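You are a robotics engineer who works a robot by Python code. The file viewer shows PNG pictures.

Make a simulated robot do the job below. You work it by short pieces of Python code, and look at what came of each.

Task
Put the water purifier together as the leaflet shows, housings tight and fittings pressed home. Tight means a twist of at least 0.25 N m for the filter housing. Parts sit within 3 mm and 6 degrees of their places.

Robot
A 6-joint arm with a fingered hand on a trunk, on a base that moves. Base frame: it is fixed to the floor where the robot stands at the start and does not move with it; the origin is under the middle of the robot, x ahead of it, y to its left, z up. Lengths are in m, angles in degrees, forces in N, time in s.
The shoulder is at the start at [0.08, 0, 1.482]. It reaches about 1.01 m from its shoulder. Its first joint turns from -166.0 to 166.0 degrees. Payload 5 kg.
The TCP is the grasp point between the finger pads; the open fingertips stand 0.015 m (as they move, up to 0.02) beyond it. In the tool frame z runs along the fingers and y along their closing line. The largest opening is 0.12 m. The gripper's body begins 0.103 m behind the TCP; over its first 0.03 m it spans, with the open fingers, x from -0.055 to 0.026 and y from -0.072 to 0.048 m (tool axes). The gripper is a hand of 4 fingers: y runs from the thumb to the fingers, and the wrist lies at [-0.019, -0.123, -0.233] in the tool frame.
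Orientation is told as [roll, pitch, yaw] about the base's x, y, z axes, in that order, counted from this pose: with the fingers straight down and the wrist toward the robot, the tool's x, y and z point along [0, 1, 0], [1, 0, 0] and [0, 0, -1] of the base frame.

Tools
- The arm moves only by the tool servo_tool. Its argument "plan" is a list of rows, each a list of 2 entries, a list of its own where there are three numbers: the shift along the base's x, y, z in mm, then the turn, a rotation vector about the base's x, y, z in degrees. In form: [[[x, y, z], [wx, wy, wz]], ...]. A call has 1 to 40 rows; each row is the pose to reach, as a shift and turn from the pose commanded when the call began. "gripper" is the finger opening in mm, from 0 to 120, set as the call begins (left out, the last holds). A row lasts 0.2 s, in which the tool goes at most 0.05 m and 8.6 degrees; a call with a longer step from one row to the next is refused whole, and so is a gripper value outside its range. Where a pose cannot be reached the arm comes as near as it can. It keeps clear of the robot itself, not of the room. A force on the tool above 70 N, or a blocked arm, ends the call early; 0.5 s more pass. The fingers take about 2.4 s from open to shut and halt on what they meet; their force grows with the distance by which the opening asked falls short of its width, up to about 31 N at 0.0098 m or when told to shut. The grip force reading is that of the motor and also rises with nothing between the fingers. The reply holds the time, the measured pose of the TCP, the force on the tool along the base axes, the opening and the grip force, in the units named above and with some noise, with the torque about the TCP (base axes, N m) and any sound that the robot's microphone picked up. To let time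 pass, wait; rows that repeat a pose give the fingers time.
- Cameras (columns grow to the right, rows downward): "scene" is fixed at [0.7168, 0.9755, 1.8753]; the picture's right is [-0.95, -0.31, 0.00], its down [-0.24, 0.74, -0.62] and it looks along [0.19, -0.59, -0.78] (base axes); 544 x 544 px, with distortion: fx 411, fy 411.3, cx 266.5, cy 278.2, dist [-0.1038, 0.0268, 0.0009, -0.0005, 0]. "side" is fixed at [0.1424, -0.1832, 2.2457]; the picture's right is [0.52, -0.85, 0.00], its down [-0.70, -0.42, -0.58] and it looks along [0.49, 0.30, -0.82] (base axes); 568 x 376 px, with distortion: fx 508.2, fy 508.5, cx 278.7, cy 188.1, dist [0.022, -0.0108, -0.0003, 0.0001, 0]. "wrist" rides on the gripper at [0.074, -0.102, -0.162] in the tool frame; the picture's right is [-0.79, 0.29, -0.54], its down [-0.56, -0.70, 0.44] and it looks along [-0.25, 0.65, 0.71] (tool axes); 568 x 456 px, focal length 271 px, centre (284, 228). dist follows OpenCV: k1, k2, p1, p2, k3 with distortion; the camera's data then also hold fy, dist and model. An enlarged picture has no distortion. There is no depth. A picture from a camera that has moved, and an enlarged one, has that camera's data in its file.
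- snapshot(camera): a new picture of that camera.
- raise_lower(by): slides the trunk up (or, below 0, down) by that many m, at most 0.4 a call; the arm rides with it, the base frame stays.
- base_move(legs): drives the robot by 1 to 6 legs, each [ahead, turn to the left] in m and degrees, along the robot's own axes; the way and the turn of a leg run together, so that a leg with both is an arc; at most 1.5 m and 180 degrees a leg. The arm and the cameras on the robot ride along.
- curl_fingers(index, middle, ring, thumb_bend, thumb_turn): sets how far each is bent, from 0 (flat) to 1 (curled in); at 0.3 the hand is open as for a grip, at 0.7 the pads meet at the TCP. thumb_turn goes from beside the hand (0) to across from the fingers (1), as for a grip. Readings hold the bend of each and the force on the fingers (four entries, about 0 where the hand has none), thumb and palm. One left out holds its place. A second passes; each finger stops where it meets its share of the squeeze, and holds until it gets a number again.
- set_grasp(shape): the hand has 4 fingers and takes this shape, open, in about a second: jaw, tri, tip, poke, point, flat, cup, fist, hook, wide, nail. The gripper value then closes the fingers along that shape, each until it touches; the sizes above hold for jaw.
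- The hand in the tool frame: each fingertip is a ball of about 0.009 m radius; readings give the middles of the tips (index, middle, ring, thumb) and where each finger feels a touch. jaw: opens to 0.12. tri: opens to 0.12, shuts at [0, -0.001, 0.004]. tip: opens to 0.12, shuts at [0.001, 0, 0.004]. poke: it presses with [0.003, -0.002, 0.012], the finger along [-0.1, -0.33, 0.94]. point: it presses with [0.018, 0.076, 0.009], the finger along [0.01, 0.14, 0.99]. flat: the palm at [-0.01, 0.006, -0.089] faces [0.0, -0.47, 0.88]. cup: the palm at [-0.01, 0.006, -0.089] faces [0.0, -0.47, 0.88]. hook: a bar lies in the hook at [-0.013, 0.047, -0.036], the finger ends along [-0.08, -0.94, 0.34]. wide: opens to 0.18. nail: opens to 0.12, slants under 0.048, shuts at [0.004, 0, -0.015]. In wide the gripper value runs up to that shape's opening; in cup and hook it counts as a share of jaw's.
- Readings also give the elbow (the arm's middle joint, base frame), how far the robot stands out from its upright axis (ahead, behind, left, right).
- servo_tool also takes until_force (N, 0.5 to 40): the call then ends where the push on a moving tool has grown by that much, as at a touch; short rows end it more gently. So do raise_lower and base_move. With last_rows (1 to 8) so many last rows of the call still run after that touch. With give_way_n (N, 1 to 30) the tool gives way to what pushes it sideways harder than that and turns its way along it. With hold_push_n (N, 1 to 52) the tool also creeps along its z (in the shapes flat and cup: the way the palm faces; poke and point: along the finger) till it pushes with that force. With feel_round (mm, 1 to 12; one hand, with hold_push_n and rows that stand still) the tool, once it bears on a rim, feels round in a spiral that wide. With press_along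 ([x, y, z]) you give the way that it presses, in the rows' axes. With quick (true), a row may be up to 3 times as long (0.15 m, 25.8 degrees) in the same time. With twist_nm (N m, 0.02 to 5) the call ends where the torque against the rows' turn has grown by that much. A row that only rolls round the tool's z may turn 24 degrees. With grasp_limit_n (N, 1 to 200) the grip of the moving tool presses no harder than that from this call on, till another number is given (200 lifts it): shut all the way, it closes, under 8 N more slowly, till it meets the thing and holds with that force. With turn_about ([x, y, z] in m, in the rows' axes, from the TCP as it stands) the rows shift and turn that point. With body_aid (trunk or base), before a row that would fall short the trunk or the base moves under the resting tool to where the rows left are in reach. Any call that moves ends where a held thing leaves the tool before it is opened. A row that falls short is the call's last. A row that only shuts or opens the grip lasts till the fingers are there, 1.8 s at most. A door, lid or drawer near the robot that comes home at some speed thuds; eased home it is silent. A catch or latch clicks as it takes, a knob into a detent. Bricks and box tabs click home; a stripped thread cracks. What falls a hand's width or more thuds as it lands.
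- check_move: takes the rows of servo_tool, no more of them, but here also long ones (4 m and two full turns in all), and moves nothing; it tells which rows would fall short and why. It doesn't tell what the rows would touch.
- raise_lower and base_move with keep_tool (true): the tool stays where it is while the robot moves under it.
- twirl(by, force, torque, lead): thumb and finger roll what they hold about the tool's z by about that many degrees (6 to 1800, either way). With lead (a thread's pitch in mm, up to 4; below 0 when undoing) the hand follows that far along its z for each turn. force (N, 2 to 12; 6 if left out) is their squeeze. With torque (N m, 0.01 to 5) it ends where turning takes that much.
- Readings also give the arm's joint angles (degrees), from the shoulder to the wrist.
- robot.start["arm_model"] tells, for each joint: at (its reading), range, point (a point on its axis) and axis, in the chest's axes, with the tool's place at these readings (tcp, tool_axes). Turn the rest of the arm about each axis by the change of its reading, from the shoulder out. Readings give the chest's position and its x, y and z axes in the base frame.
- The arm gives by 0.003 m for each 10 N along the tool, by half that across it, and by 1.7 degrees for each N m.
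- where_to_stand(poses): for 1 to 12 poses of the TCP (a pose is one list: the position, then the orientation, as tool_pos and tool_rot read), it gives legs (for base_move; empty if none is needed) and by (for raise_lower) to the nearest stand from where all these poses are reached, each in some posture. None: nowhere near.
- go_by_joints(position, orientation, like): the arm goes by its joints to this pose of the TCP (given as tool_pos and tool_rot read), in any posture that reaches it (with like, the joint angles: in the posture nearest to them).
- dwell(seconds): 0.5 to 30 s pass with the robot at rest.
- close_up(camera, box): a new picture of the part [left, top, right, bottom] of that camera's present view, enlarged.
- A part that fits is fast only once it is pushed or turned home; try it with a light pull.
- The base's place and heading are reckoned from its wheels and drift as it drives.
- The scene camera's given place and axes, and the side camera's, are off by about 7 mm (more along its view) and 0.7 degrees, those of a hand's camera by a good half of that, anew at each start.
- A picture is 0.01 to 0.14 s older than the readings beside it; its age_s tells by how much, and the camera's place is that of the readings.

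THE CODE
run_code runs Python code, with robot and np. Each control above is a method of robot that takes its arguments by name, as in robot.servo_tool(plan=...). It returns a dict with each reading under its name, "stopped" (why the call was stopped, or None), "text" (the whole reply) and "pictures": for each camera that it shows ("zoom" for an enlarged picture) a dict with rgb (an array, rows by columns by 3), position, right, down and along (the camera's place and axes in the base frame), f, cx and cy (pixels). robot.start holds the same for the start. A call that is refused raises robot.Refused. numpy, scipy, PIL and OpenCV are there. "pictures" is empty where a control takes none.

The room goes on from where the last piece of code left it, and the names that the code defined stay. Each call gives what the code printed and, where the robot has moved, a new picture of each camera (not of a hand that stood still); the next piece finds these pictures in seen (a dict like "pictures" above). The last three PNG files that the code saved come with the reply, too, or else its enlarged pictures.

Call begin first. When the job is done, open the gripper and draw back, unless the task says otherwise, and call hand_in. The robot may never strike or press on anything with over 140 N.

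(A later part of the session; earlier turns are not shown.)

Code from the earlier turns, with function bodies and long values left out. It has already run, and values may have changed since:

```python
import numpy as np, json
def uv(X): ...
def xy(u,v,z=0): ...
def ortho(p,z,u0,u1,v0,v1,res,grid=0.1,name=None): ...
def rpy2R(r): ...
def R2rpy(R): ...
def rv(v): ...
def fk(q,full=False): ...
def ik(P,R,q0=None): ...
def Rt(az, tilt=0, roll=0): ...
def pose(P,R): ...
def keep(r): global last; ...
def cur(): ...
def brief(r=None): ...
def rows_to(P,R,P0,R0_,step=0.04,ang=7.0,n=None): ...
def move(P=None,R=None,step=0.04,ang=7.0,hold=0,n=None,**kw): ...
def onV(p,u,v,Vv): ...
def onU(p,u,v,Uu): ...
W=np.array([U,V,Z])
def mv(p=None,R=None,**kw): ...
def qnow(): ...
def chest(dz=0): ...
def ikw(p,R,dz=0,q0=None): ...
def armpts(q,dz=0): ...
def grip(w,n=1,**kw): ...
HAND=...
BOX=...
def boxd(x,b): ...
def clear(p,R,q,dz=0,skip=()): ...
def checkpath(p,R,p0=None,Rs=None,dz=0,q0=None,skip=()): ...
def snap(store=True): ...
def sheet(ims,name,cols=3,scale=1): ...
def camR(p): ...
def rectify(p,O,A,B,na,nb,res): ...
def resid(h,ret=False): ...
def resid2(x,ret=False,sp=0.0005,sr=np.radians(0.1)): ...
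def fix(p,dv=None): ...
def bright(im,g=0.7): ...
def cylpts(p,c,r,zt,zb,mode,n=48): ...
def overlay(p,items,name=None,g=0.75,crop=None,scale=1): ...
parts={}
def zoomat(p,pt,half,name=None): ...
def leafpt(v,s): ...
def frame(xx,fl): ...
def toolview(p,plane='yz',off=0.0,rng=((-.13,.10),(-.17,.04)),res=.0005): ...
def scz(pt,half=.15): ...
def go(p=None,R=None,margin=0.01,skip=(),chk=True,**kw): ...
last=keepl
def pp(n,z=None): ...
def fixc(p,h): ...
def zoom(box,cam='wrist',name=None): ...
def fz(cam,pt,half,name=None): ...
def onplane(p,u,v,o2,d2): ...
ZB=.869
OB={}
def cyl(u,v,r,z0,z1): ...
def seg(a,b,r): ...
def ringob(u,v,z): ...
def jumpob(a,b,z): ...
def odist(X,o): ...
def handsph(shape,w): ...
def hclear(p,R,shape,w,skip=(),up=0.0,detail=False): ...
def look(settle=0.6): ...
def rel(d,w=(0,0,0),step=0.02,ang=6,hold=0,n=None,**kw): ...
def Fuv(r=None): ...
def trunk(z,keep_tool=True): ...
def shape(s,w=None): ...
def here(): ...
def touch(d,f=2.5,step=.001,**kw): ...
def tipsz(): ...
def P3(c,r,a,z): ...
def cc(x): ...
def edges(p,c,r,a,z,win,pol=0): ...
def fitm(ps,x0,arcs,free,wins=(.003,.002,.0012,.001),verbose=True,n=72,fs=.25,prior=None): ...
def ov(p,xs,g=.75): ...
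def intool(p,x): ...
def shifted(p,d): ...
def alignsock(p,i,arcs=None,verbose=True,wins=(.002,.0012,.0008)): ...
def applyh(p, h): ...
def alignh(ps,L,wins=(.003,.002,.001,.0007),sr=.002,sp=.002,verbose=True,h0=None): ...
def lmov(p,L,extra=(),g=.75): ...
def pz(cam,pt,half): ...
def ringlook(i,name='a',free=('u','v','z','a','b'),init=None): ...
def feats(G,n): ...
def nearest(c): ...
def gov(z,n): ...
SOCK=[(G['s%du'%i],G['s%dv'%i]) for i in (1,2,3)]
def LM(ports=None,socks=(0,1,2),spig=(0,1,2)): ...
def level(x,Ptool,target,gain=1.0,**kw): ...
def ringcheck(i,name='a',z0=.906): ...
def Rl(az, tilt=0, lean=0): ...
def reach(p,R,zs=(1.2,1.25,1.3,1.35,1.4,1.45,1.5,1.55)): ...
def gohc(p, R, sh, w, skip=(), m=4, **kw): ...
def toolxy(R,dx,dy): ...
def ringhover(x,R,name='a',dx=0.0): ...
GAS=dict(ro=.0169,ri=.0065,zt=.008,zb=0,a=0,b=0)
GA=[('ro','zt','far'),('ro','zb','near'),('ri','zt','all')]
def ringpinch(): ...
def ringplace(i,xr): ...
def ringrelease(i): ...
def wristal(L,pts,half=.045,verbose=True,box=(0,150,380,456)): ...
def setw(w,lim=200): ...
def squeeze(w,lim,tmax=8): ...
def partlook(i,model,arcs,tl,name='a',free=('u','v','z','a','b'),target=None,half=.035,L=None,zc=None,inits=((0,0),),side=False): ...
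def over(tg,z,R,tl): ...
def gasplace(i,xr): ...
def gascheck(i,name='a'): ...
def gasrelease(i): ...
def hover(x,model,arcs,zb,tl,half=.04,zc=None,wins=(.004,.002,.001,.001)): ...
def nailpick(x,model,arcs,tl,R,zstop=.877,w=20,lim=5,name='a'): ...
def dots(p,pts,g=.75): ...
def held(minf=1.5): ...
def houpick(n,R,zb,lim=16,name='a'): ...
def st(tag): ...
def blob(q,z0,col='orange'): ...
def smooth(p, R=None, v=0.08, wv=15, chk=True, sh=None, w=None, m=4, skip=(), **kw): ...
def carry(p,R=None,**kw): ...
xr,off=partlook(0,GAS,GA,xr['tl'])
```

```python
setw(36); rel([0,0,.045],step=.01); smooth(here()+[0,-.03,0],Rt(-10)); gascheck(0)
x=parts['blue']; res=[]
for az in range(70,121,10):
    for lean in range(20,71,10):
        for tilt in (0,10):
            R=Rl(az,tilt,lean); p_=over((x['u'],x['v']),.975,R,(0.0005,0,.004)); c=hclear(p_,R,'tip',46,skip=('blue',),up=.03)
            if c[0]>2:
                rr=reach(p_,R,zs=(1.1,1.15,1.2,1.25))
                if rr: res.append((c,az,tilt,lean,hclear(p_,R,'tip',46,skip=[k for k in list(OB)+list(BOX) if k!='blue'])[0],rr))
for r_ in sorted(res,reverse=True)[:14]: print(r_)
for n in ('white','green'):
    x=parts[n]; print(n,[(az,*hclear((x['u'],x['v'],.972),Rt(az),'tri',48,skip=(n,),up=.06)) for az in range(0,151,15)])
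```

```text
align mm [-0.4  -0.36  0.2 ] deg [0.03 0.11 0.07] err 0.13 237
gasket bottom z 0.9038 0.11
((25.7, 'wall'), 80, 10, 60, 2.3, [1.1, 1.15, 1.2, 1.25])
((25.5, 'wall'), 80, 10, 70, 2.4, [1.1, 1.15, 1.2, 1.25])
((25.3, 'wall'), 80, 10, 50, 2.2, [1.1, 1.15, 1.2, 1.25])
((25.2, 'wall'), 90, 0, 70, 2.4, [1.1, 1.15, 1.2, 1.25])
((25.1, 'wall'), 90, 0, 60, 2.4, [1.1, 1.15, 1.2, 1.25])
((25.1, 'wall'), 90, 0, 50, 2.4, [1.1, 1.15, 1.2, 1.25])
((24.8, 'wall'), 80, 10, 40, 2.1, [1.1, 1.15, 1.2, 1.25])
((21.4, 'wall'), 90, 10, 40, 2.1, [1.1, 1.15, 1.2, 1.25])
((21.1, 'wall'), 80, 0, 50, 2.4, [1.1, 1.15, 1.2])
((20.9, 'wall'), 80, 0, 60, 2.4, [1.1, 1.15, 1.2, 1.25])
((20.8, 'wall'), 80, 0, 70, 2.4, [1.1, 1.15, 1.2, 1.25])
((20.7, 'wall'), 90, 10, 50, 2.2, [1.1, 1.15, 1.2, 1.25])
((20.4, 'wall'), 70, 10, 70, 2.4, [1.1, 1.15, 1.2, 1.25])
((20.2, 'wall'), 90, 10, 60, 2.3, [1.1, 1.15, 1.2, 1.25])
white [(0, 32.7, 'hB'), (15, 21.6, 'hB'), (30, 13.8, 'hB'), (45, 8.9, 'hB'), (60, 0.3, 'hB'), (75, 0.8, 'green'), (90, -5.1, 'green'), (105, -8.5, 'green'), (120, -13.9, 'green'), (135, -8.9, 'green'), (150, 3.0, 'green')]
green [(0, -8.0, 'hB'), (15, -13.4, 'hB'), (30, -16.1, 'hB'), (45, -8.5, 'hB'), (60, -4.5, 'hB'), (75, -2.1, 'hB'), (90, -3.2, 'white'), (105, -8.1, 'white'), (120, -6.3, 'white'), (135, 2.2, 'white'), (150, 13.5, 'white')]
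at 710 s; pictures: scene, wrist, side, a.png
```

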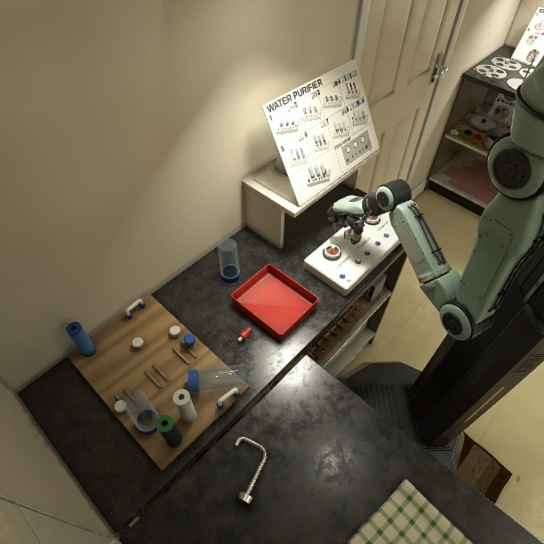

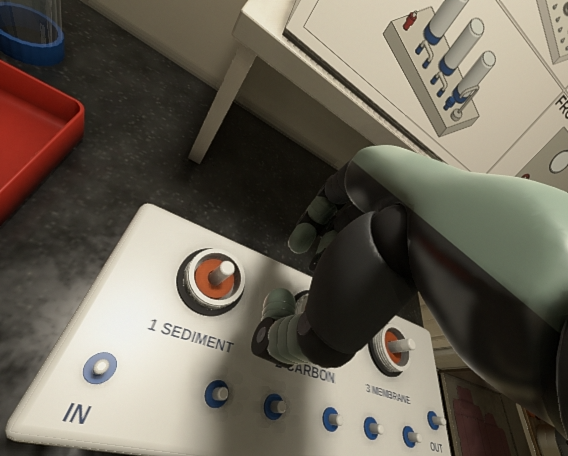

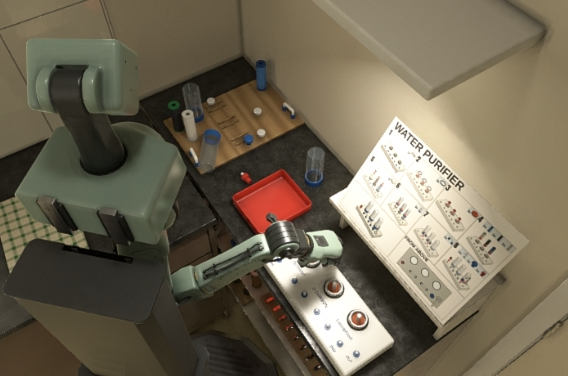

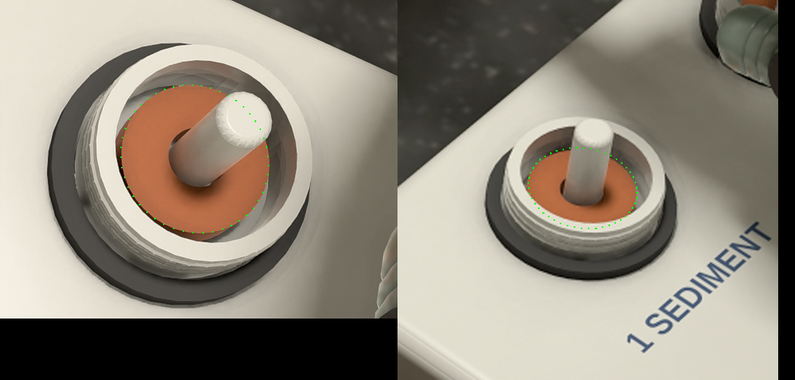

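```python
def clear(p,R,q,dz=0,skip=()):
    H=np.array(p)+HAND[:,:3]@(W@R).T; rad=HAND[:,3]
    a=armpts(q,dz); t=np.linspace(0,1,8)[:,None]
    A=np.r_[a[0]+(a[1]-a[0])*t,a[1]+(a[2]-a[1])*t]
    X=np.r_[H[1:],A]; rr=np.r_[rad[1:],np.full(len(A),.06)]
    d={k:float(np.min(boxd(X,b)-rr)) for k,b in BOX.items() if k not in skip}
    for k,os_ in OB.items(): d['arm-'+k]=min(float(np.min(odist(A,o)))-.06 for o in os_)-.03
    k=min(d,key=d.get); return round(d[k],3),k
CAR=dict(ro=.0191,ri=.0063,zt=.1185,zb=0,zk=.1145,a=0,b=0); CA=[('ro','zb','near'),('ro','zt','far'),('ri','zt','all')]
x=parts['blue']; RB=Rl(90,0,50); tlb=(.0005,0,.004)
smooth((.67,.55,1.03),Rt(5),v=.15); smooth((.76,.86,1.07),Rl(55,0,10),v=.15,wv=25); shape('tip'); setw(50)
smooth((.84,.98,1.05),Rl(80,0,35),v=.15,wv=25,sh='tip',w=50); trunk(1.25); print(qnow())
smooth(over((x['u']-.05,x['v']),1.015,RB,tlb),RB,sh='tip',w=50,wv=25); print(qnow())
p=look(); z=zoomat(p,(x['u'],x['v'],.93),.08); s=fz('scene',(x['u'],x['v'],.94),.1)
g=fitm([z],dict(CAR,u=x['u'],v=x['v'],z=.8697),CA,['u','v','z']); g2=fitm([s],dict(CAR,u=x['u'],v=x['v'],z=.8697),CA,['u','v']); print(p['P'])
sheet([ov(z,[(g,CA)]),ov(s,[(g2,CA)])],'a',2,.8)
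```

```text
[  0.7  50.2   0.   88.9  -1.2 -89.7 -48.3]
[ -6.7  61.4   0.   50.6  -7.8 -53.5 -55. ]
{'ro': 0.0191, 'ri': 0.0063, 'zt': 0.1185, 'zb': 0.0, 'zk': 0.1145, 'a': 0.0, 'b': 0.0, 'u': 0.9414, 'v': 1.1447, 'z': 0.8658, 'err': 0.1453, 'n': 106.0}
{'ro': 0.0191, 'ri': 0.0063, 'zt': 0.1185, 'zb': 0.0, 'zk': 0.1145, 'a': 0.0, 'b': 0.0, 'u': 0.9353, 'v': 1.1438, 'z': 0.8697, 'err': 0.0721, 'n': 27.0}
[0.8821 1.1439 1.0179]
at 731 s; pictures: scene, wrist, side, a.png
```

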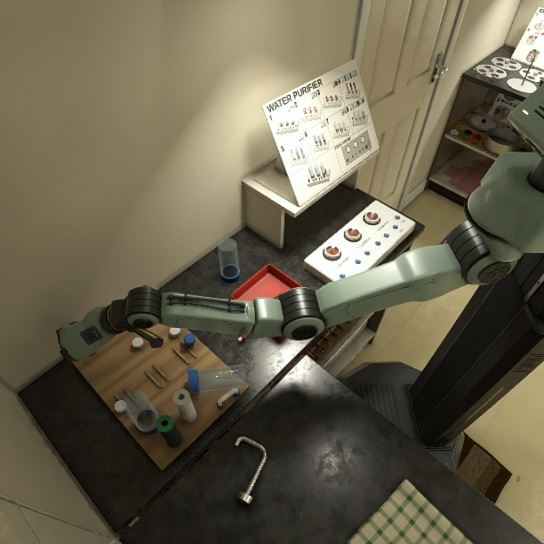

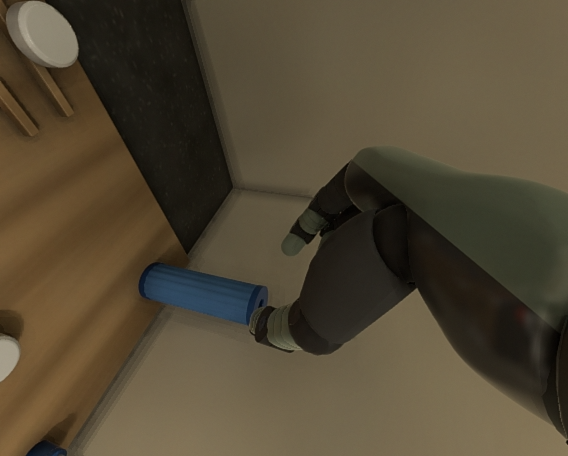

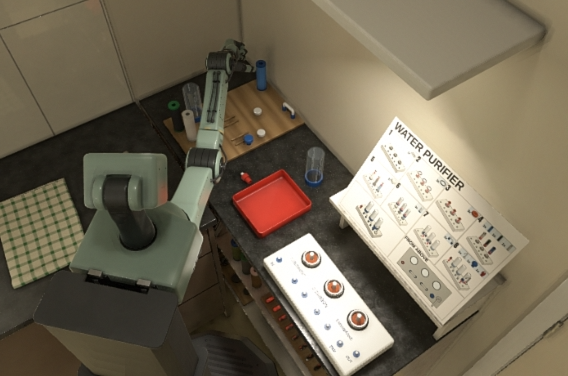

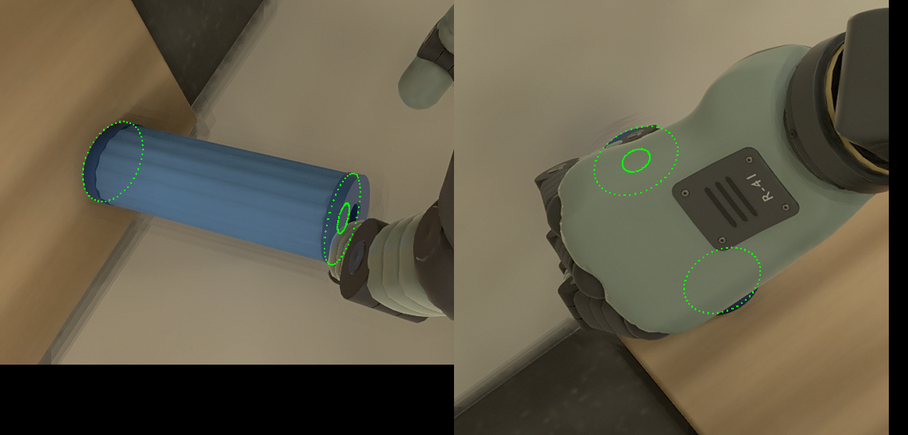

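```python
tgt=over((.9348,1.144),.972,RB,tlb)
smooth(tgt+[-.012,0,.03],RB,sh='tip',w=50,v=.05); smooth(tgt,RB,sh='tip',w=50,v=.03,skip=('blue',),until_force=3); brief()
p=look(); z=zoomat(p,(x['u'],x['v'],.94),.08); print(p['P']-tgt)
m0=dict(CAR,u=.9348,v=1.144,z=.8697)
sheet([ov(z,[(m0,CA)]),ov(fz('side',(x['u'],x['v'],.94),.1),[(m0,CA)])],'a',2,.8)
```

```text
t 734.6 uvz [0.9329 1.1444 0.9739] rot [-49.8, -0.1, 64.3] F [-1.5, 1.0, 0.2] T [-0.01, -0.02, -0.03] w 0.0521 g 0.1 ff [0.0, 0.0, 0.0, 0.0, 0.0, 0.0] stop None
[0.0005 0.0011 0.0013]
at 735 s; pictures: scene, wrist, side, a.png
```

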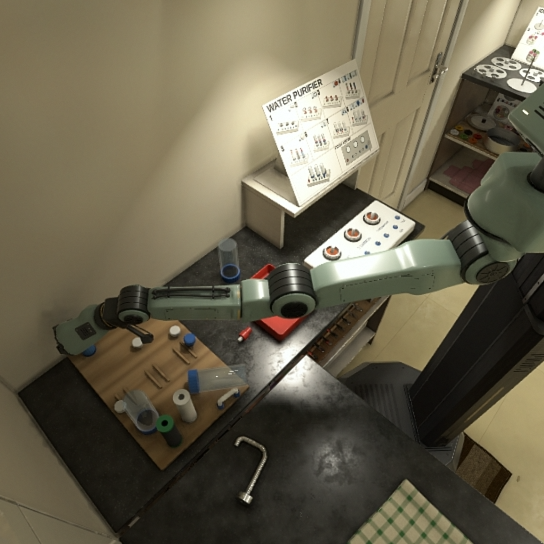

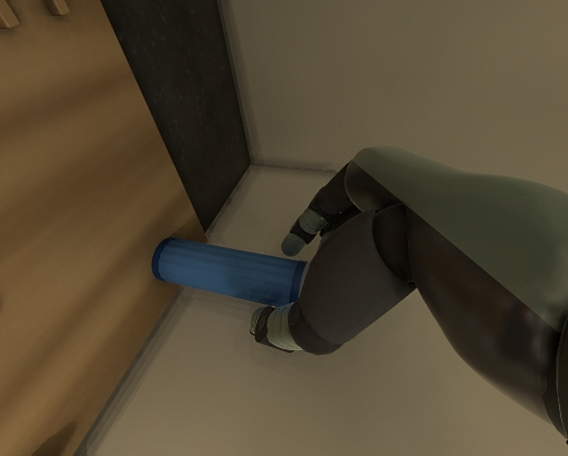

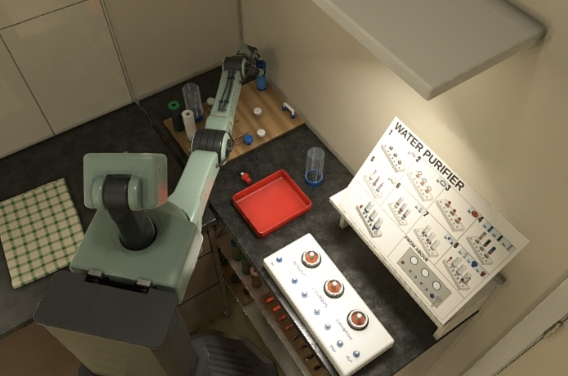

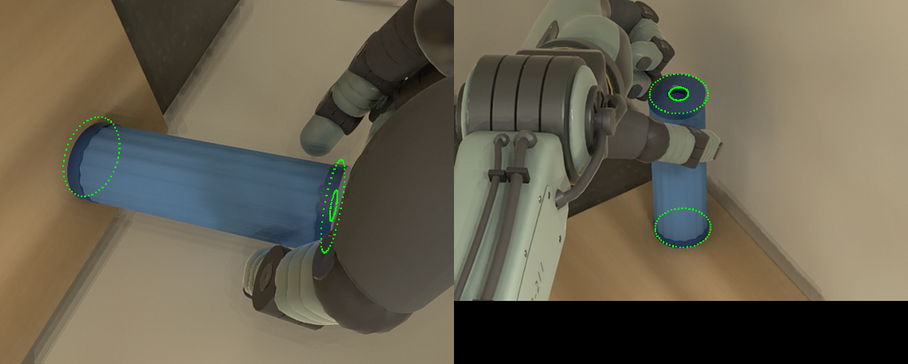

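```python
rel([.0005,-.0005,0],n=1)
squeeze(0,4); squeeze(0,9); rel([0,0,.005],step=.0025); keep(robot.dwell(seconds=1)); held(); brief(); del OB['blue']
p=look(); z=zoomat(p,(x['u'],x['v'],.94),.08)
h=here(); print([hclear(h+np.array([-.10,-.05,0])*t,RB,'tip',38) for t in (0,.5,1)])
carry(h+[-.10,-.05,0],v=.04,sh='tip',w=38); brief()
p=look(); c=(.835,1.094,.94); z2=zoomat(p,c,.08); sd=fz('side',c,.1)
m0=dict(CAR,u=.8353,v=1.0935,z=.8747)
sheet([bright(z['rgb']),ov(z2,[(m0,CA)]),ov(sd,[(m0,CA)])],'a',3,.7)
```

```text
t 737.9 uvz [0.9333 1.1438 0.975 ] rot [-49.7, -0.1, 64.5] F [-0.2, -0.4, -0.3] T [0.02, 0.03, -0.01] w 0.0381 g 4.4 ff [2.2, 0.0, 0.1, 0.1, 2.2, 0.0] stop None
[[0.1, 25.8, 4.1], [-0.4, -26.6, 3.0]]
t 739.6 uvz [0.9332 1.1438 0.9754] rot [-49.7, -0.2, 64.5] F [0.0, -0.2, 0.8] T [0.05, -0.04, -0.01] w 0.0331 g 8.8 ff [7.7, 0.0, 0.0, 0.1, 7.7, 0.0] stop None
[[0.5, 25.9, 5.2], [-0.1, -25.9, 3.1]]
t 741.3 uvz [0.9324 1.1439 0.9784] rot [-49.7, -0.1, 64.5] F [-0.5, -0.2, -1.0] T [-0.01, 0.02, 0.03] w 0.0332 g 9.3 ff [7.6, 0.0, 0.0, 0.0, 7.6, 0.0] stop None
[(23.5, 'wall'), (73.5, 'wall'), (55.5, 'hB')]
t 745.3 uvz [0.8329 1.0935 0.9806] rot [-49.7, -0.2, 64.5] F [-1.4, -0.1, -1.4] T [-0.03, -0.01, -0.02] w 0.0332 g 9.7 ff [7.6, 0.1, 0.1, 0.0, 7.7, 0.1] stop None
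at 746 s; pictures: scene, wrist, side, a.png
```

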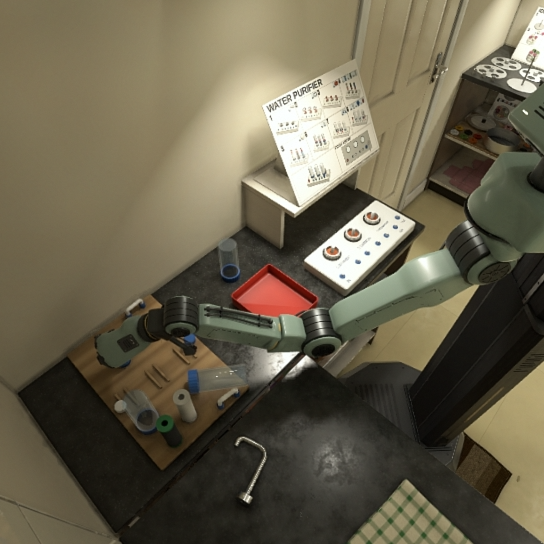

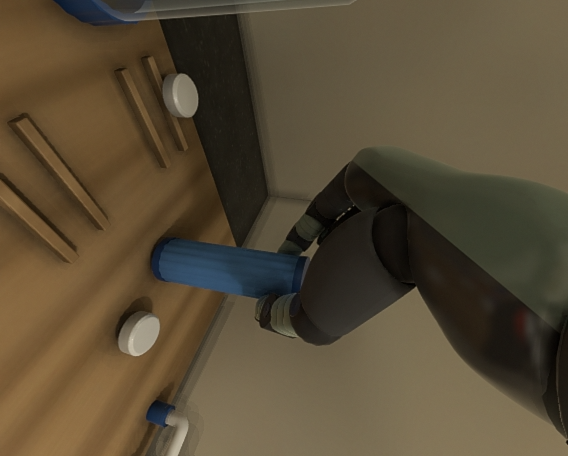

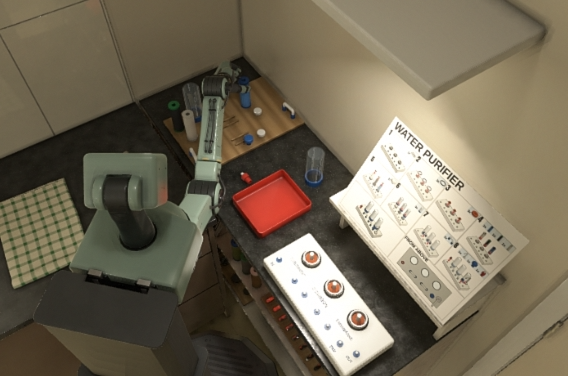

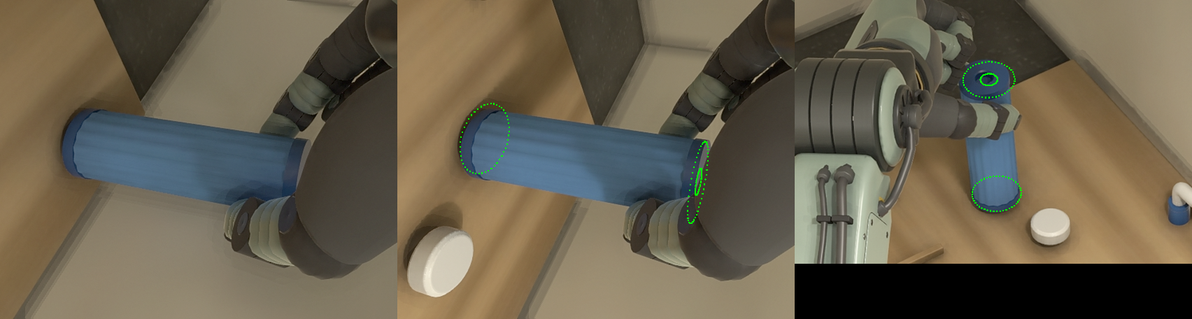

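```python
touch([0,0,-.010],f=2.5); brief(); assert last['stopped']
grip(41,2,grasp_limit_n=200); setw(52); h=here(); smooth(h+[-.02,0,.05],v=.04,chk=False)
OB['blue']=[cyl(.835,1.094,.0195,ZB,.989)]
Rv=Rt(50); smooth((.81,1.03,1.06),Rl(65,0,15),sh='tip',w=52,wv=25); smooth((.82,1.05,1.05),Rv,sh='tip',w=52,wv=25); shape('tri'); setw(50)
smooth((.835,1.094,1.02),Rv,sh='tri',w=50)
p=look(); z=zoomat(p,(.835,1.094,.94),.07); s=fz('scene',(.835,1.094,.94),.1)
g=fitm([z],dict(CAR,u=.835,v=1.094,z=.8697),CA,['u','v'],wins=(.004,.002,.001,.0007)); print(p['P'],qnow())
sheet([ov(z,[(g,CA)]),ov(s,[(g,CA)])],'a',2,.8)
```

```text
t 748.1 uvz [0.8328 1.0934 0.9747] rot [-49.7, -0.2, 64.5] F [-0.8, 0.7, 0.9] T [0.04, 0.01, 0.03] w 0.0329 g 9.0 ff [7.6, 0.0, 0.0, 0.1, 7.7, 0.0] stop stopped in row 8: the force on the tool changed by as much as was asked; the commanded pose now lies on the row's line, as far along as the tool got
{'ro': 0.0191, 'ri': 0.0063, 'zt': 0.1185, 'zb': 0.0, 'zk': 0.1145, 'a': 0.0, 'b': 0.0, 'u': 0.8331, 'v': 1.0958, 'z': 0.8697, 'err': 0.1679, 'n': 130.0}
[0.8345 1.0957 1.0201] [ -1.7  69.    0.   46.7   1.8 -79.   -2.6]
at 768 s; pictures: scene, wrist, side, a.png
```

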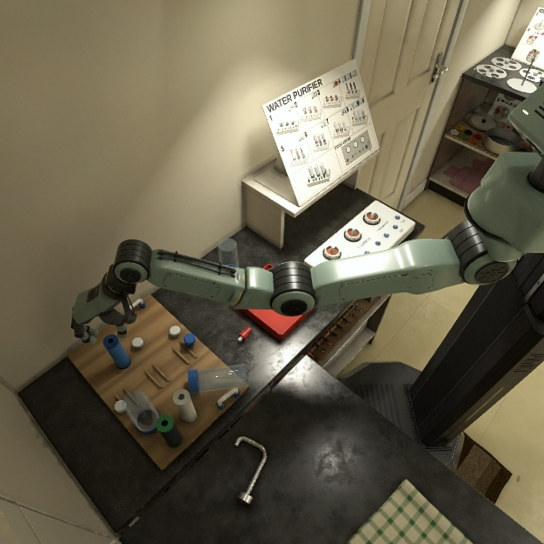

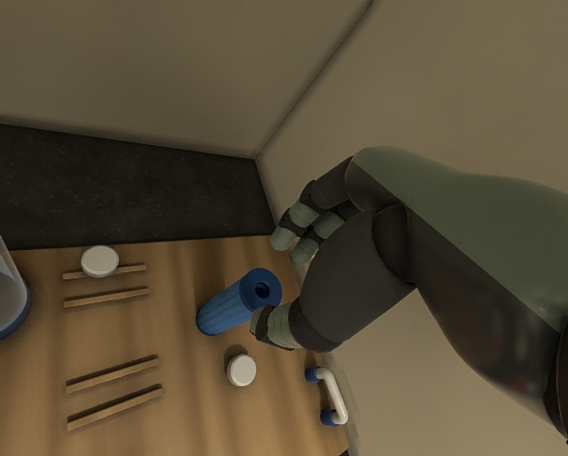

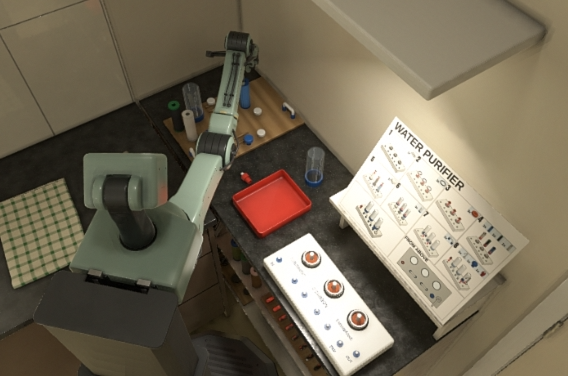

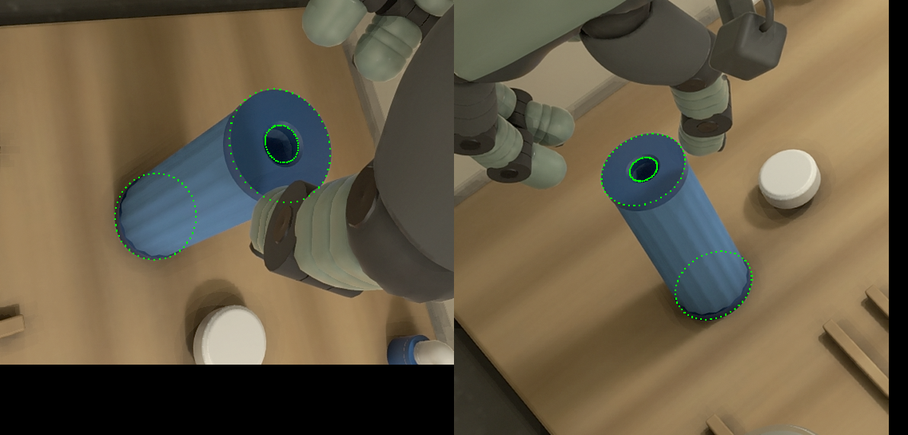

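```python
def cartgrip(g,p,R,n):
    d=np.array([g['u'],g['v'],.968])-p['P']-toolxy(R,0,-.001); print(d*1000); assert np.linalg.norm(d[:2])<.006
    rel([d[0],d[1],0],n=1); rel([0,0,d[2]],step=.007,until_force=3); assert not last['stopped']
    squeeze(0,4); squeeze(0,12)
    p=look(); z=zoomat(p,(g['u'],g['v'],.93),.07)
    g0=fitm([z],dict(g),CA[:1],['u','v'],verbose=False); tl=intool(p,g0); print('bottom in tool',tl*1000)
    rel([0,0,.006],step=.002); keep(robot.dwell(seconds=1.5)); held(); del OB[n]; brief()
    return tl
tlc=cartgrip(g,p,Rv,'blue')
h=here(); carry((h[0],h[1],1.025)); carry((.77,.85,1.025),Rt(35)); trunk(1.42); held(); carry((.69,.66,1.03),Rt(10)); trunk(1.54); held()
R=Rt(-10); carry((.665,.54,1.062),R); carry(over(SOCK[2],.96,R,tlc),R); carry(over(SOCK[2],.946,R,tlc),R); brief()
def cartlook(i,tl,name='a',model=CAR,arcs=CA[:1],L=None,side=False,half=.045):
    p0=here()+(W@cur()[1])@np.array(tl); c=(p0[0],p0[1],p0[2])
    P,(z,),full,p=wristal(LM(socks=[j for j in range(3) if j!=i],spig=[j for j in range(3) if j!=i]) if L is None else L,[c],half=half); ps=[z,pz('scene',c,half*1.2),pz('side',c,half*1.2)]
    c0=P+(W@p['R'])@np.array(tl); xs=[]
    for q in ps[:3 if side else 2]:
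        xs.append(fitm([q],dict(model,u=c0[0],v=c0[1],z=c0[2]),arcs,['u','v'],wins=(.004,.002,.001,.0007),verbose=False))
        print('  view off',np.round([(xs[-1]['u']-SOCK[i][0])*1000,(xs[-1]['v']-SOCK[i][1])*1000],2),round(xs[-1]['err'],2),xs[-1]['n'])
    x=fitm(ps[:3 if side else 2],xs[0],arcs,['u','v','z'],wins=(.002,.001,.0007),verbose=False); print('  joint',np.round([(x['u']-SOCK[i][0])*1000,(x['v']-SOCK[i][1])*1000,(x['z']-c0[2])*1000],2),round(x['err'],2),'z',round(c0[2],4),'pred',((c0[:2]-SOCK[i])*1000).round(1),'tool',P)
    sheet([lmov(q,LM(),[(xs[min(k,len(xs)-1)],arcs)]) for k,q in enumerate(ps)],name,3,.8)
    return xs,x
xs,xj=cartlook(2,tlc)
```

```text
[ -0.7333   0.8689 -52.0908]
t 773.2 uvz [0.8349 1.0946 0.9665] rot [0.1, 0.1, 24.0] F [-0.2, -0.7, -1.0] T [-0.03, -0.01, -0.01] w 0.0332 g 3.4 ff [1.8, 1.8, 0.1, 0.1, 3.7, 0.1] stop None
[[11.7, 26.1, 4.2], [0.1, -25.0, 2.7]]
t 774.9 uvz [0.8349 1.0946 0.9666] rot [0.1, 0.1, 24.0] F [0.5, -0.8, -0.2] T [-0.01, -0.04, 0.01] w 0.0307 g 11.8 ff [6.5, 4.5, 0.0, 0.0, 11.1, 0.0] stop None
[[11.9, 25.4, 4.6], [1.7, -24.1, 2.2]]
bottom in tool [ 0.9633  0.4927 97.3528]
t 777.8 uvz [0.8343 1.0958 0.9734] rot [0.1, 0.1, 24.0] F [0.4, -0.1, -1.1] T [-0.02, 0.03, -0.02] w 0.0303 g 12.1 ff [5.8, 4.4, 0.0, 0.0, 10.2, 0.1] stop None
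t 800.8 uvz [0.6623 0.1998 1.0442] rot [0.1, 0.1, -35.7] F [-0.3, -0.1, -0.3] T [0.01, 0.03, 0.0] w 0.03 g 12.0 ff [5.7, 5.1, 0.0, 0.0, 10.0, 0.1] stop None
align mm [-0.64 -0.4   0.05] deg [ 0.02 -0.    0.04] err 0.12 238
  view off [ 1.07 -1.77] 0.04 30
  view off [ 1.13 -0.59] 0.07 35
  joint [ 1.64 -2.14 -1.52] 0.12 z 0.9454 pred [ 0.4 -1.3] tool [0.6621 0.1994 1.0428]
at 801 s; pictures: scene, wrist, side, a.png
```

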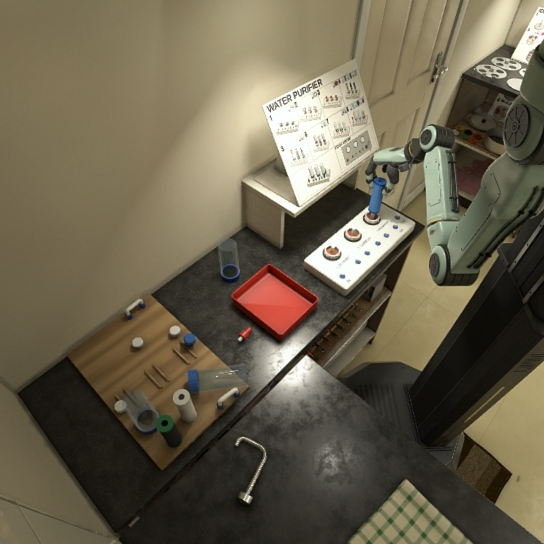

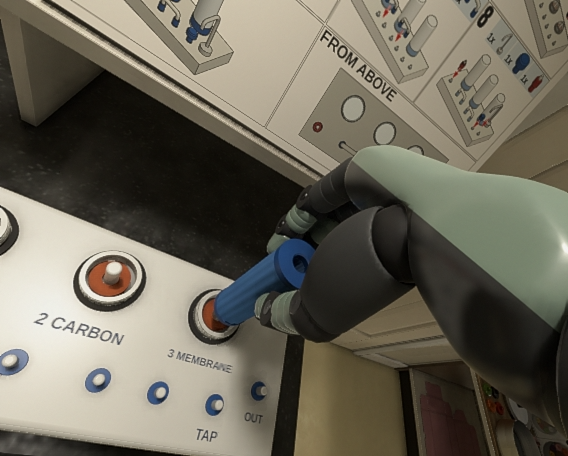

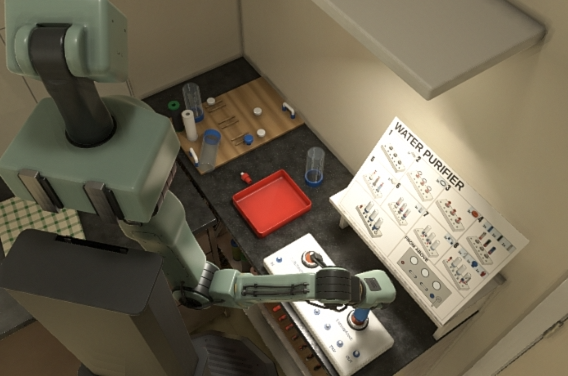

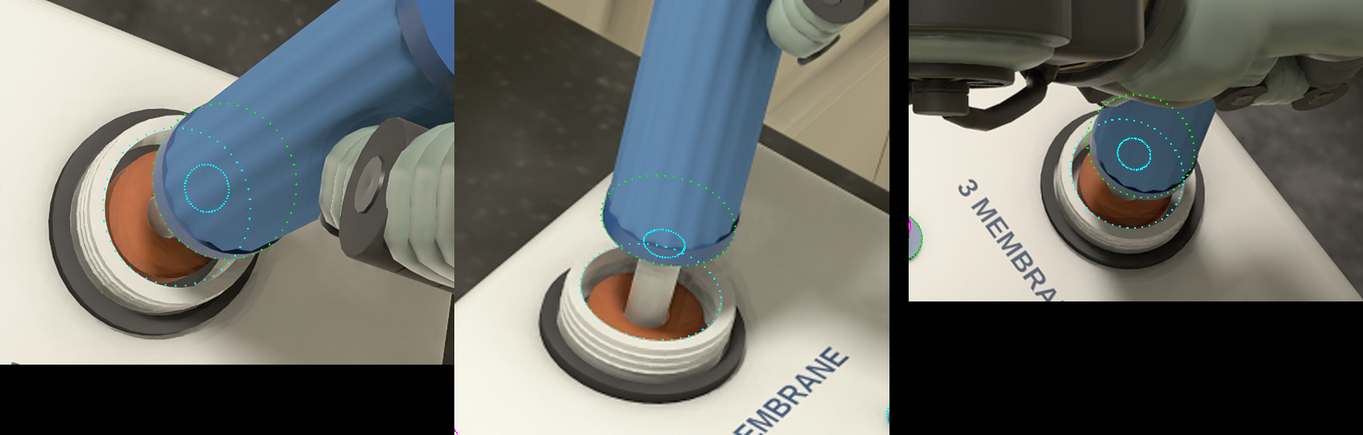

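```python
def cartplace(i,tl,side=True,model=CAR):
    xs,xj=cartlook(i,tl,side=side,name='b',model=model)
    off=np.array([xj['u'],xj['v']])-SOCK[i]; assert np.linalg.norm(off)<.005
    rel([-off[0],-off[1],.9425-xj['z']],n=2); xs,xj=cartlook(i,tl,side=side,name='b',model=model)
    off=np.array([xj['u'],xj['v']])-SOCK[i]; assert np.linalg.norm(off)<.002
    rel([-off[0],-off[1],0],n=1); z0=here()[2]
    touch([0,0,-.036],f=3); brief(); print('went down',z0-here()[2],'foot z',xj['z']-(z0-here()[2]))
cartplace(2,tlc)
p=look(); sheet([bright(zoomat(p,(*SOCK[2],.93),.045)['rgb']),bright(pz('scene',(*SOCK[2],.97),.1)['rgb'])],'a',2,.7)
```

```text
align mm [-0.65 -0.42  0.09] deg [0.   0.   0.03] err 0.12 238
  view off [ 1.04 -1.75] 0.03 29
  view off [ 1.09 -0.51] 0.06 35
  view off [ 3.52 -0.14] 0.04 32
  joint [ 1.55 -1.57 -0.94] 0.1 z 0.9455 pred [ 0.4 -1.3] tool [0.6621 0.1994 1.0428]
align mm [-1.04 -0.66 -0.24] deg [ 0.02 -0.   -0.  ] err 0.13 249
  view off [-0.64 -0.02] 0.03 28
  view off [-0.57  1.26] 0.05 35
  view off [1.86 1.56] 0.05 31
  joint [-0.07  0.14 -1.02] 0.1 z 0.9439 pred [-1.2  0.4] tool [0.6605 0.2012 1.0413]
t 810.9 uvz [0.6605 0.2023 1.009 ] rot [0.1, 0.1, -35.7] F [0.3, -0.7, 0.7] T [0.0, -0.02, 0.02] w 0.0301 g 12.2 ff [6.0, 5.1, 0.0, 0.0, 10.5, 0.1] stop stopped in row 35: the force on the tool changed by as much as was asked; the commanded pose now lies on the row's line, as far along as the tool got
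went down 0.03180000000000005 foot z 0.9111232698305274
at 811 s; pictures: scene, wrist, side, b.png, a.png
```

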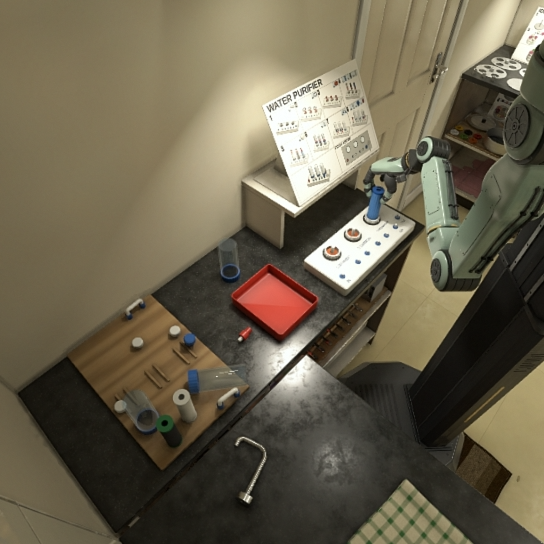

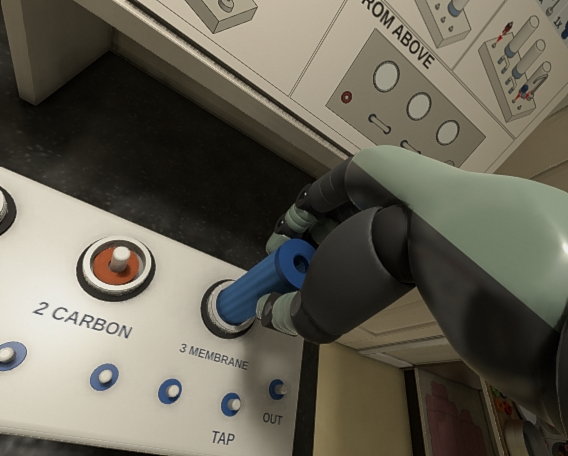

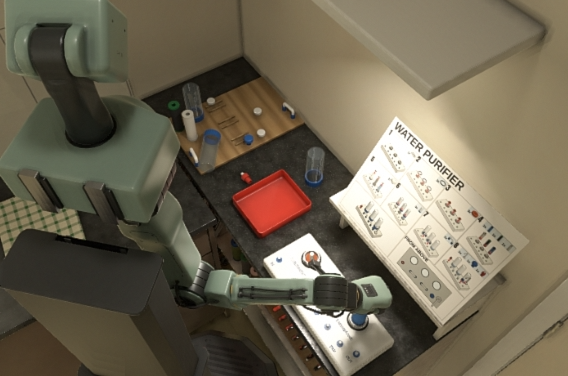

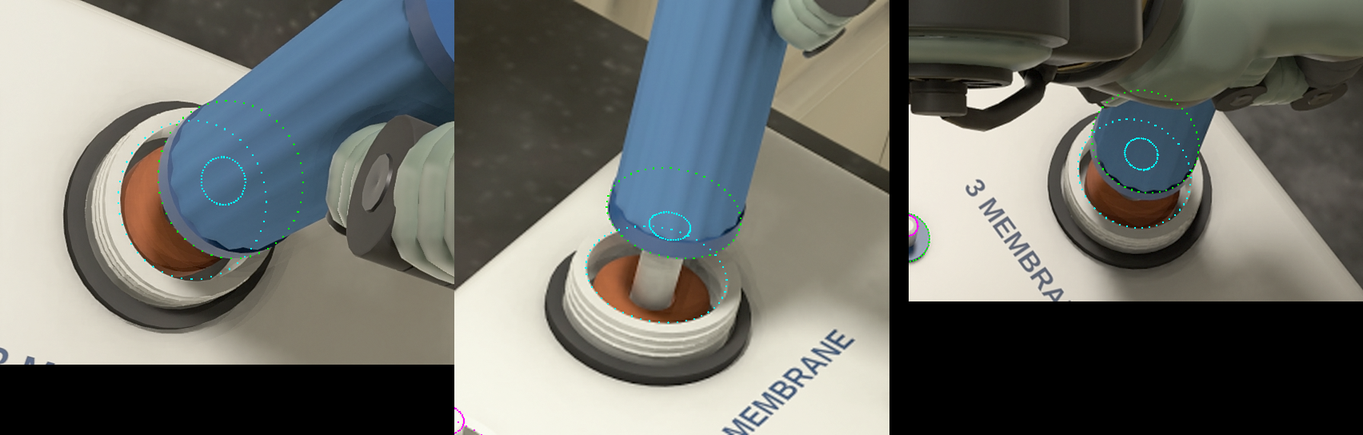

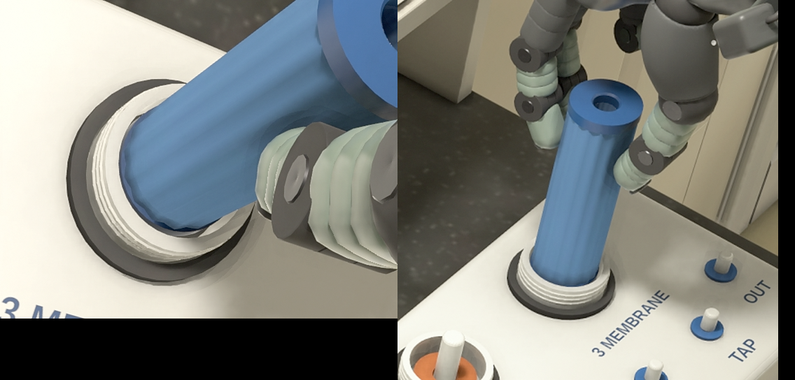

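```python
def cartrelease(i,n):
    touch([0,0,-.005],f=5,step=.0005); brief(); print([k for k in last if 'sound' in k or 'heard' in k], last['text'].split('\n')[-2:])
    rel([0,0,.001],n=1); grip(39,2,grasp_limit_n=200); setw(50); rel([0,0,.05],step=.012)
    OB[n]=[cyl(*SOCK[i],.0195,.91,1.031)]
    p=look(); z=zoomat(p,(*SOCK[i],1.0),.05); s=pz('scene',(*SOCK[i],.98),.09); sd=pz('side',(*SOCK[i],.98),.09)
    g=fitm([z,s],dict(CAR,u=SOCK[i][0],v=SOCK[i][1],z=.9112),CA[1:],['a','b','z'],verbose=False); print('top tilt',np.degrees([g['a'],g['b']]).round(1),'foot z',round(g['z'],4),g['err'])
    sheet([ov(q,[(g,CA[1:])]) for q in (z,s)],'a',2,.6); return g
gb=cartrelease(2,'blue')
x=parts['green']
for az in (60,70,80,135,150,160,-30,-45):
    for lean in (0,10,20):
        R=Rl(az,0,lean); p_=over((x['u'],x['v']),.966,R,(0,0,.004)); c=hclear(p_,R,'tri',46,skip=('green',),up=.06)
        if c[0]>4: print(az,lean,c,hclear(p_,R,'tri',46,skip=[k for k in list(OB)+list(BOX) if k!='green'])[0],reach(p_,R),reach(p_+[0,0,.06],R))
```

```text
t 813.9 uvz [0.6603 0.2017 1.0086] rot [0.1, 0.0, -35.6] F [-0.8, 0.4, 2.0] T [0.01, -0.01, 0.05] w 0.0298 g 11.6 ff [6.3, 4.6, 0.0, 0.0, 10.9, 0.0] stop stopped in row 9: the force on the tool changed by as much as was asked; the commanded pose now lies on the row's line, as far along as the tool got
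[] ['chest axes: [[0.9433, 0.332, 0.0001], [-0.332, 0.9433, -0.0002], [-0.0002, 0.0001, 1.0]]', "stopped in row 9: the force on the tool changed by as much as was asked; the commanded pose now lies on the row's line, as far along as the tool got"]
top tilt [0.4 0.1] foot z 0.9114 0.20373051701854908
60 20 (9.7, 'hB') 2.4 [1.2, 1.25, 1.3, 1.35, 1.4, 1.45, 1.5, 1.55] [1.2, 1.25, 1.3, 1.35, 1.4, 1.45, 1.5, 1.55]
70 10 (4.1, 'hB') 2.4 [1.2, 1.25, 1.3, 1.35, 1.4, 1.45, 1.5, 1.55] [1.2, 1.25, 1.3, 1.35, 1.4, 1.45, 1.5, 1.55]
70 20 (13.2, 'hB') 2.4 [1.2, 1.25, 1.3, 1.35, 1.4, 1.45, 1.5, 1.55] [1.2, 1.25, 1.3, 1.35, 1.4, 1.45, 1.5, 1.55]
80 10 (7.2, 'white') 2.4 [1.2, 1.25, 1.3, 1.35, 1.4, 1.45, 1.5, 1.55] [1.2, 1.25, 1.3, 1.35, 1.4, 1.45, 1.5, 1.55]
80 20 (10.2, 'white') 2.4 [1.2, 1.25, 1.3, 1.35, 1.4, 1.45, 1.5, 1.55] [1.2, 1.25, 1.3, 1.35, 1.4, 1.45, 1.5, 1.55]
150 0 (13.4, 'white') 2.4 [1.2, 1.25, 1.3] [1.2, 1.25, 1.3, 1.35]
150 10 (9.3, 'white') 2.4 [1.2, 1.25, 1.3, 1.35, 1.4, 1.45] [1.2, 1.25, 1.3, 1.35, 1.4, 1.45, 1.5]
150 20 (4.8, 'white') 2.4 [1.2, 1.25, 1.3, 1.35, 1.4, 1.45, 1.5, 1.55] [1.2, 1.25, 1.3, 1.35, 1.4, 1.45, 1.5, 1.55]
160 0 (6.8, 'hB') 2.4 [] []
160 10 (13.0, 'hB') 2.4 [1.2, 1.25, 1.3, 1.35, 1.4] [1.25, 1.3, 1.35, 1.4, 1.45]
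160 20 (11.1, 'white') 2.4 [1.2, 1.25, 1.3, 1.35, 1.4, 1.45, 1.5] [1.25, 1.3, 1.35, 1.4, 1.45, 1.5, 1.55]
at 822 s; pictures: scene, wrist, side, a.png
```

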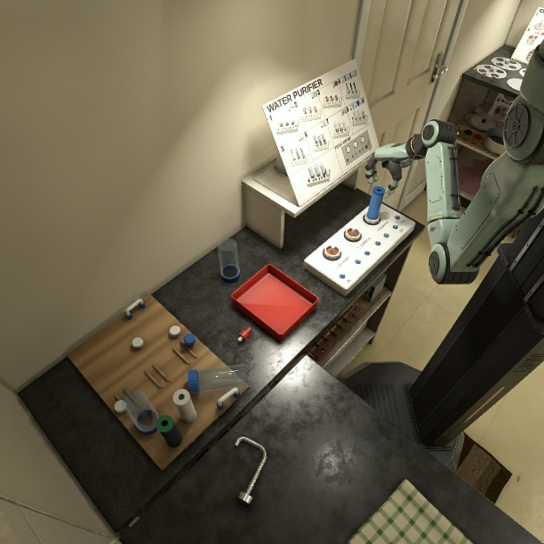

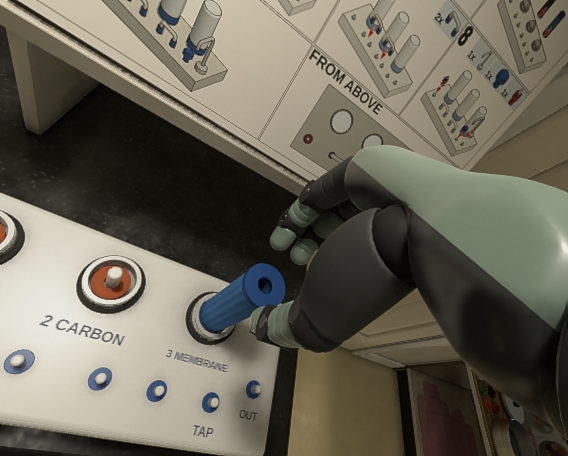

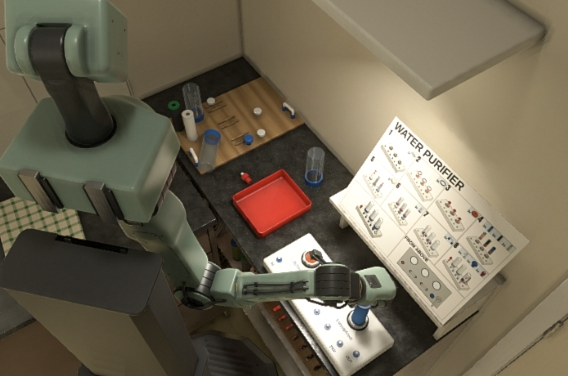

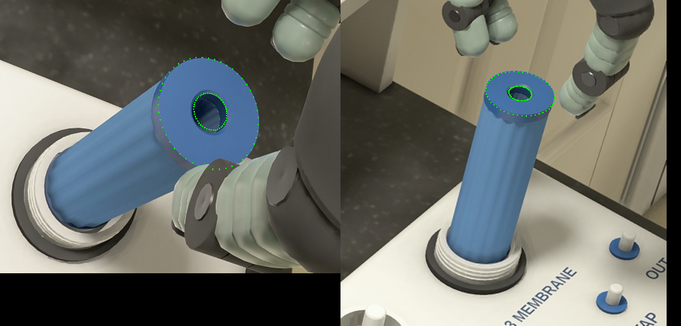

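```python
x=parts['green']; Rg=Rt(148)
way=[((.52,1.06,1.04),Rt(100)),((.55,1.11,1.03),Rt(135)),((x['u'],x['v'],1.02),Rg),((x['u'],x['v'],.968),Rg),((.52,1.10,.99),Rt(135)),((.49,1.08,1.02),Rt(95))]
for pt,R in way: print(pt,reach(pt,R,zs=(1.25,1.28,1.3,1.32,1.35,1.4,1.45)),hclear(pt,R,'tri',48,skip=('green',)))
smooth((.665,.25,1.09),Rt(-10),v=.15); smooth((.68,.60,1.07),Rt(15),v=.15); smooth((.54,.92,1.06),Rt(70),v=.15,wv=25); smooth(*way[0],v=.15,wv=25,sh='tri',w=50); trunk(1.31)
smooth(*way[1],wv=25,sh='tri',w=50); smooth(*way[2],wv=25,sh='tri',w=50); print(qnow())
p=look(); z=zoomat(p,(x['u'],x['v'],.94),.07)
g=fitm([z],dict(CAR,u=x['u'],v=x['v'],z=.8697),CA,['u','v'],wins=(.004,.002,.001,.0007)); print(p['P'])
sheet([ov(z,[(g,CA)]),ov(fz('scene',(x['u'],x['v'],.96),.1),[(g,CA)])],'a',2,.7)
```

```text
(0.52, 1.06, 1.04) [1.28, 1.3, 1.32, 1.35, 1.4, 1.45] (63.3, 'white')
(0.55, 1.11, 1.03) [1.25, 1.28, 1.3, 1.32, 1.35, 1.4, 1.45] (28.3, 'white')
(np.float64(0.5737870973345162), np.float64(1.1257401236224307), 1.02) [1.25, 1.28, 1.3, 1.32, 1.35, 1.4] (22.3, 'hB')
(np.float64(0.5737870973345162), np.float64(1.1257401236224307), 0.968) [1.25, 1.28, 1.3, 1.32, 1.35] (11.7, 'white')
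(0.52, 1.1, 0.99) [1.25, 1.28, 1.3, 1.32, 1.35, 1.4, 1.45] (18.3, 'white')
(0.49, 1.08, 1.02) [1.25, 1.28, 1.3, 1.32, 1.35, 1.4, 1.45] (77.1, 'white')
[ -11.1   69.5    0.    35.4   38.3 -102.5  -82.3]
{'ro': 0.0191, 'ri': 0.0063, 'zt': 0.1185, 'zb': 0.0, 'zk': 0.1145, 'a': 0.0, 'b': 0.0, 'u': 0.5739, 'v': 1.1252, 'z': 0.8697, 'err': 0.0877, 'n': 92.0}
[0.5731 1.1268 1.0199]
at 840 s; pictures: scene, wrist, side, a.png
```

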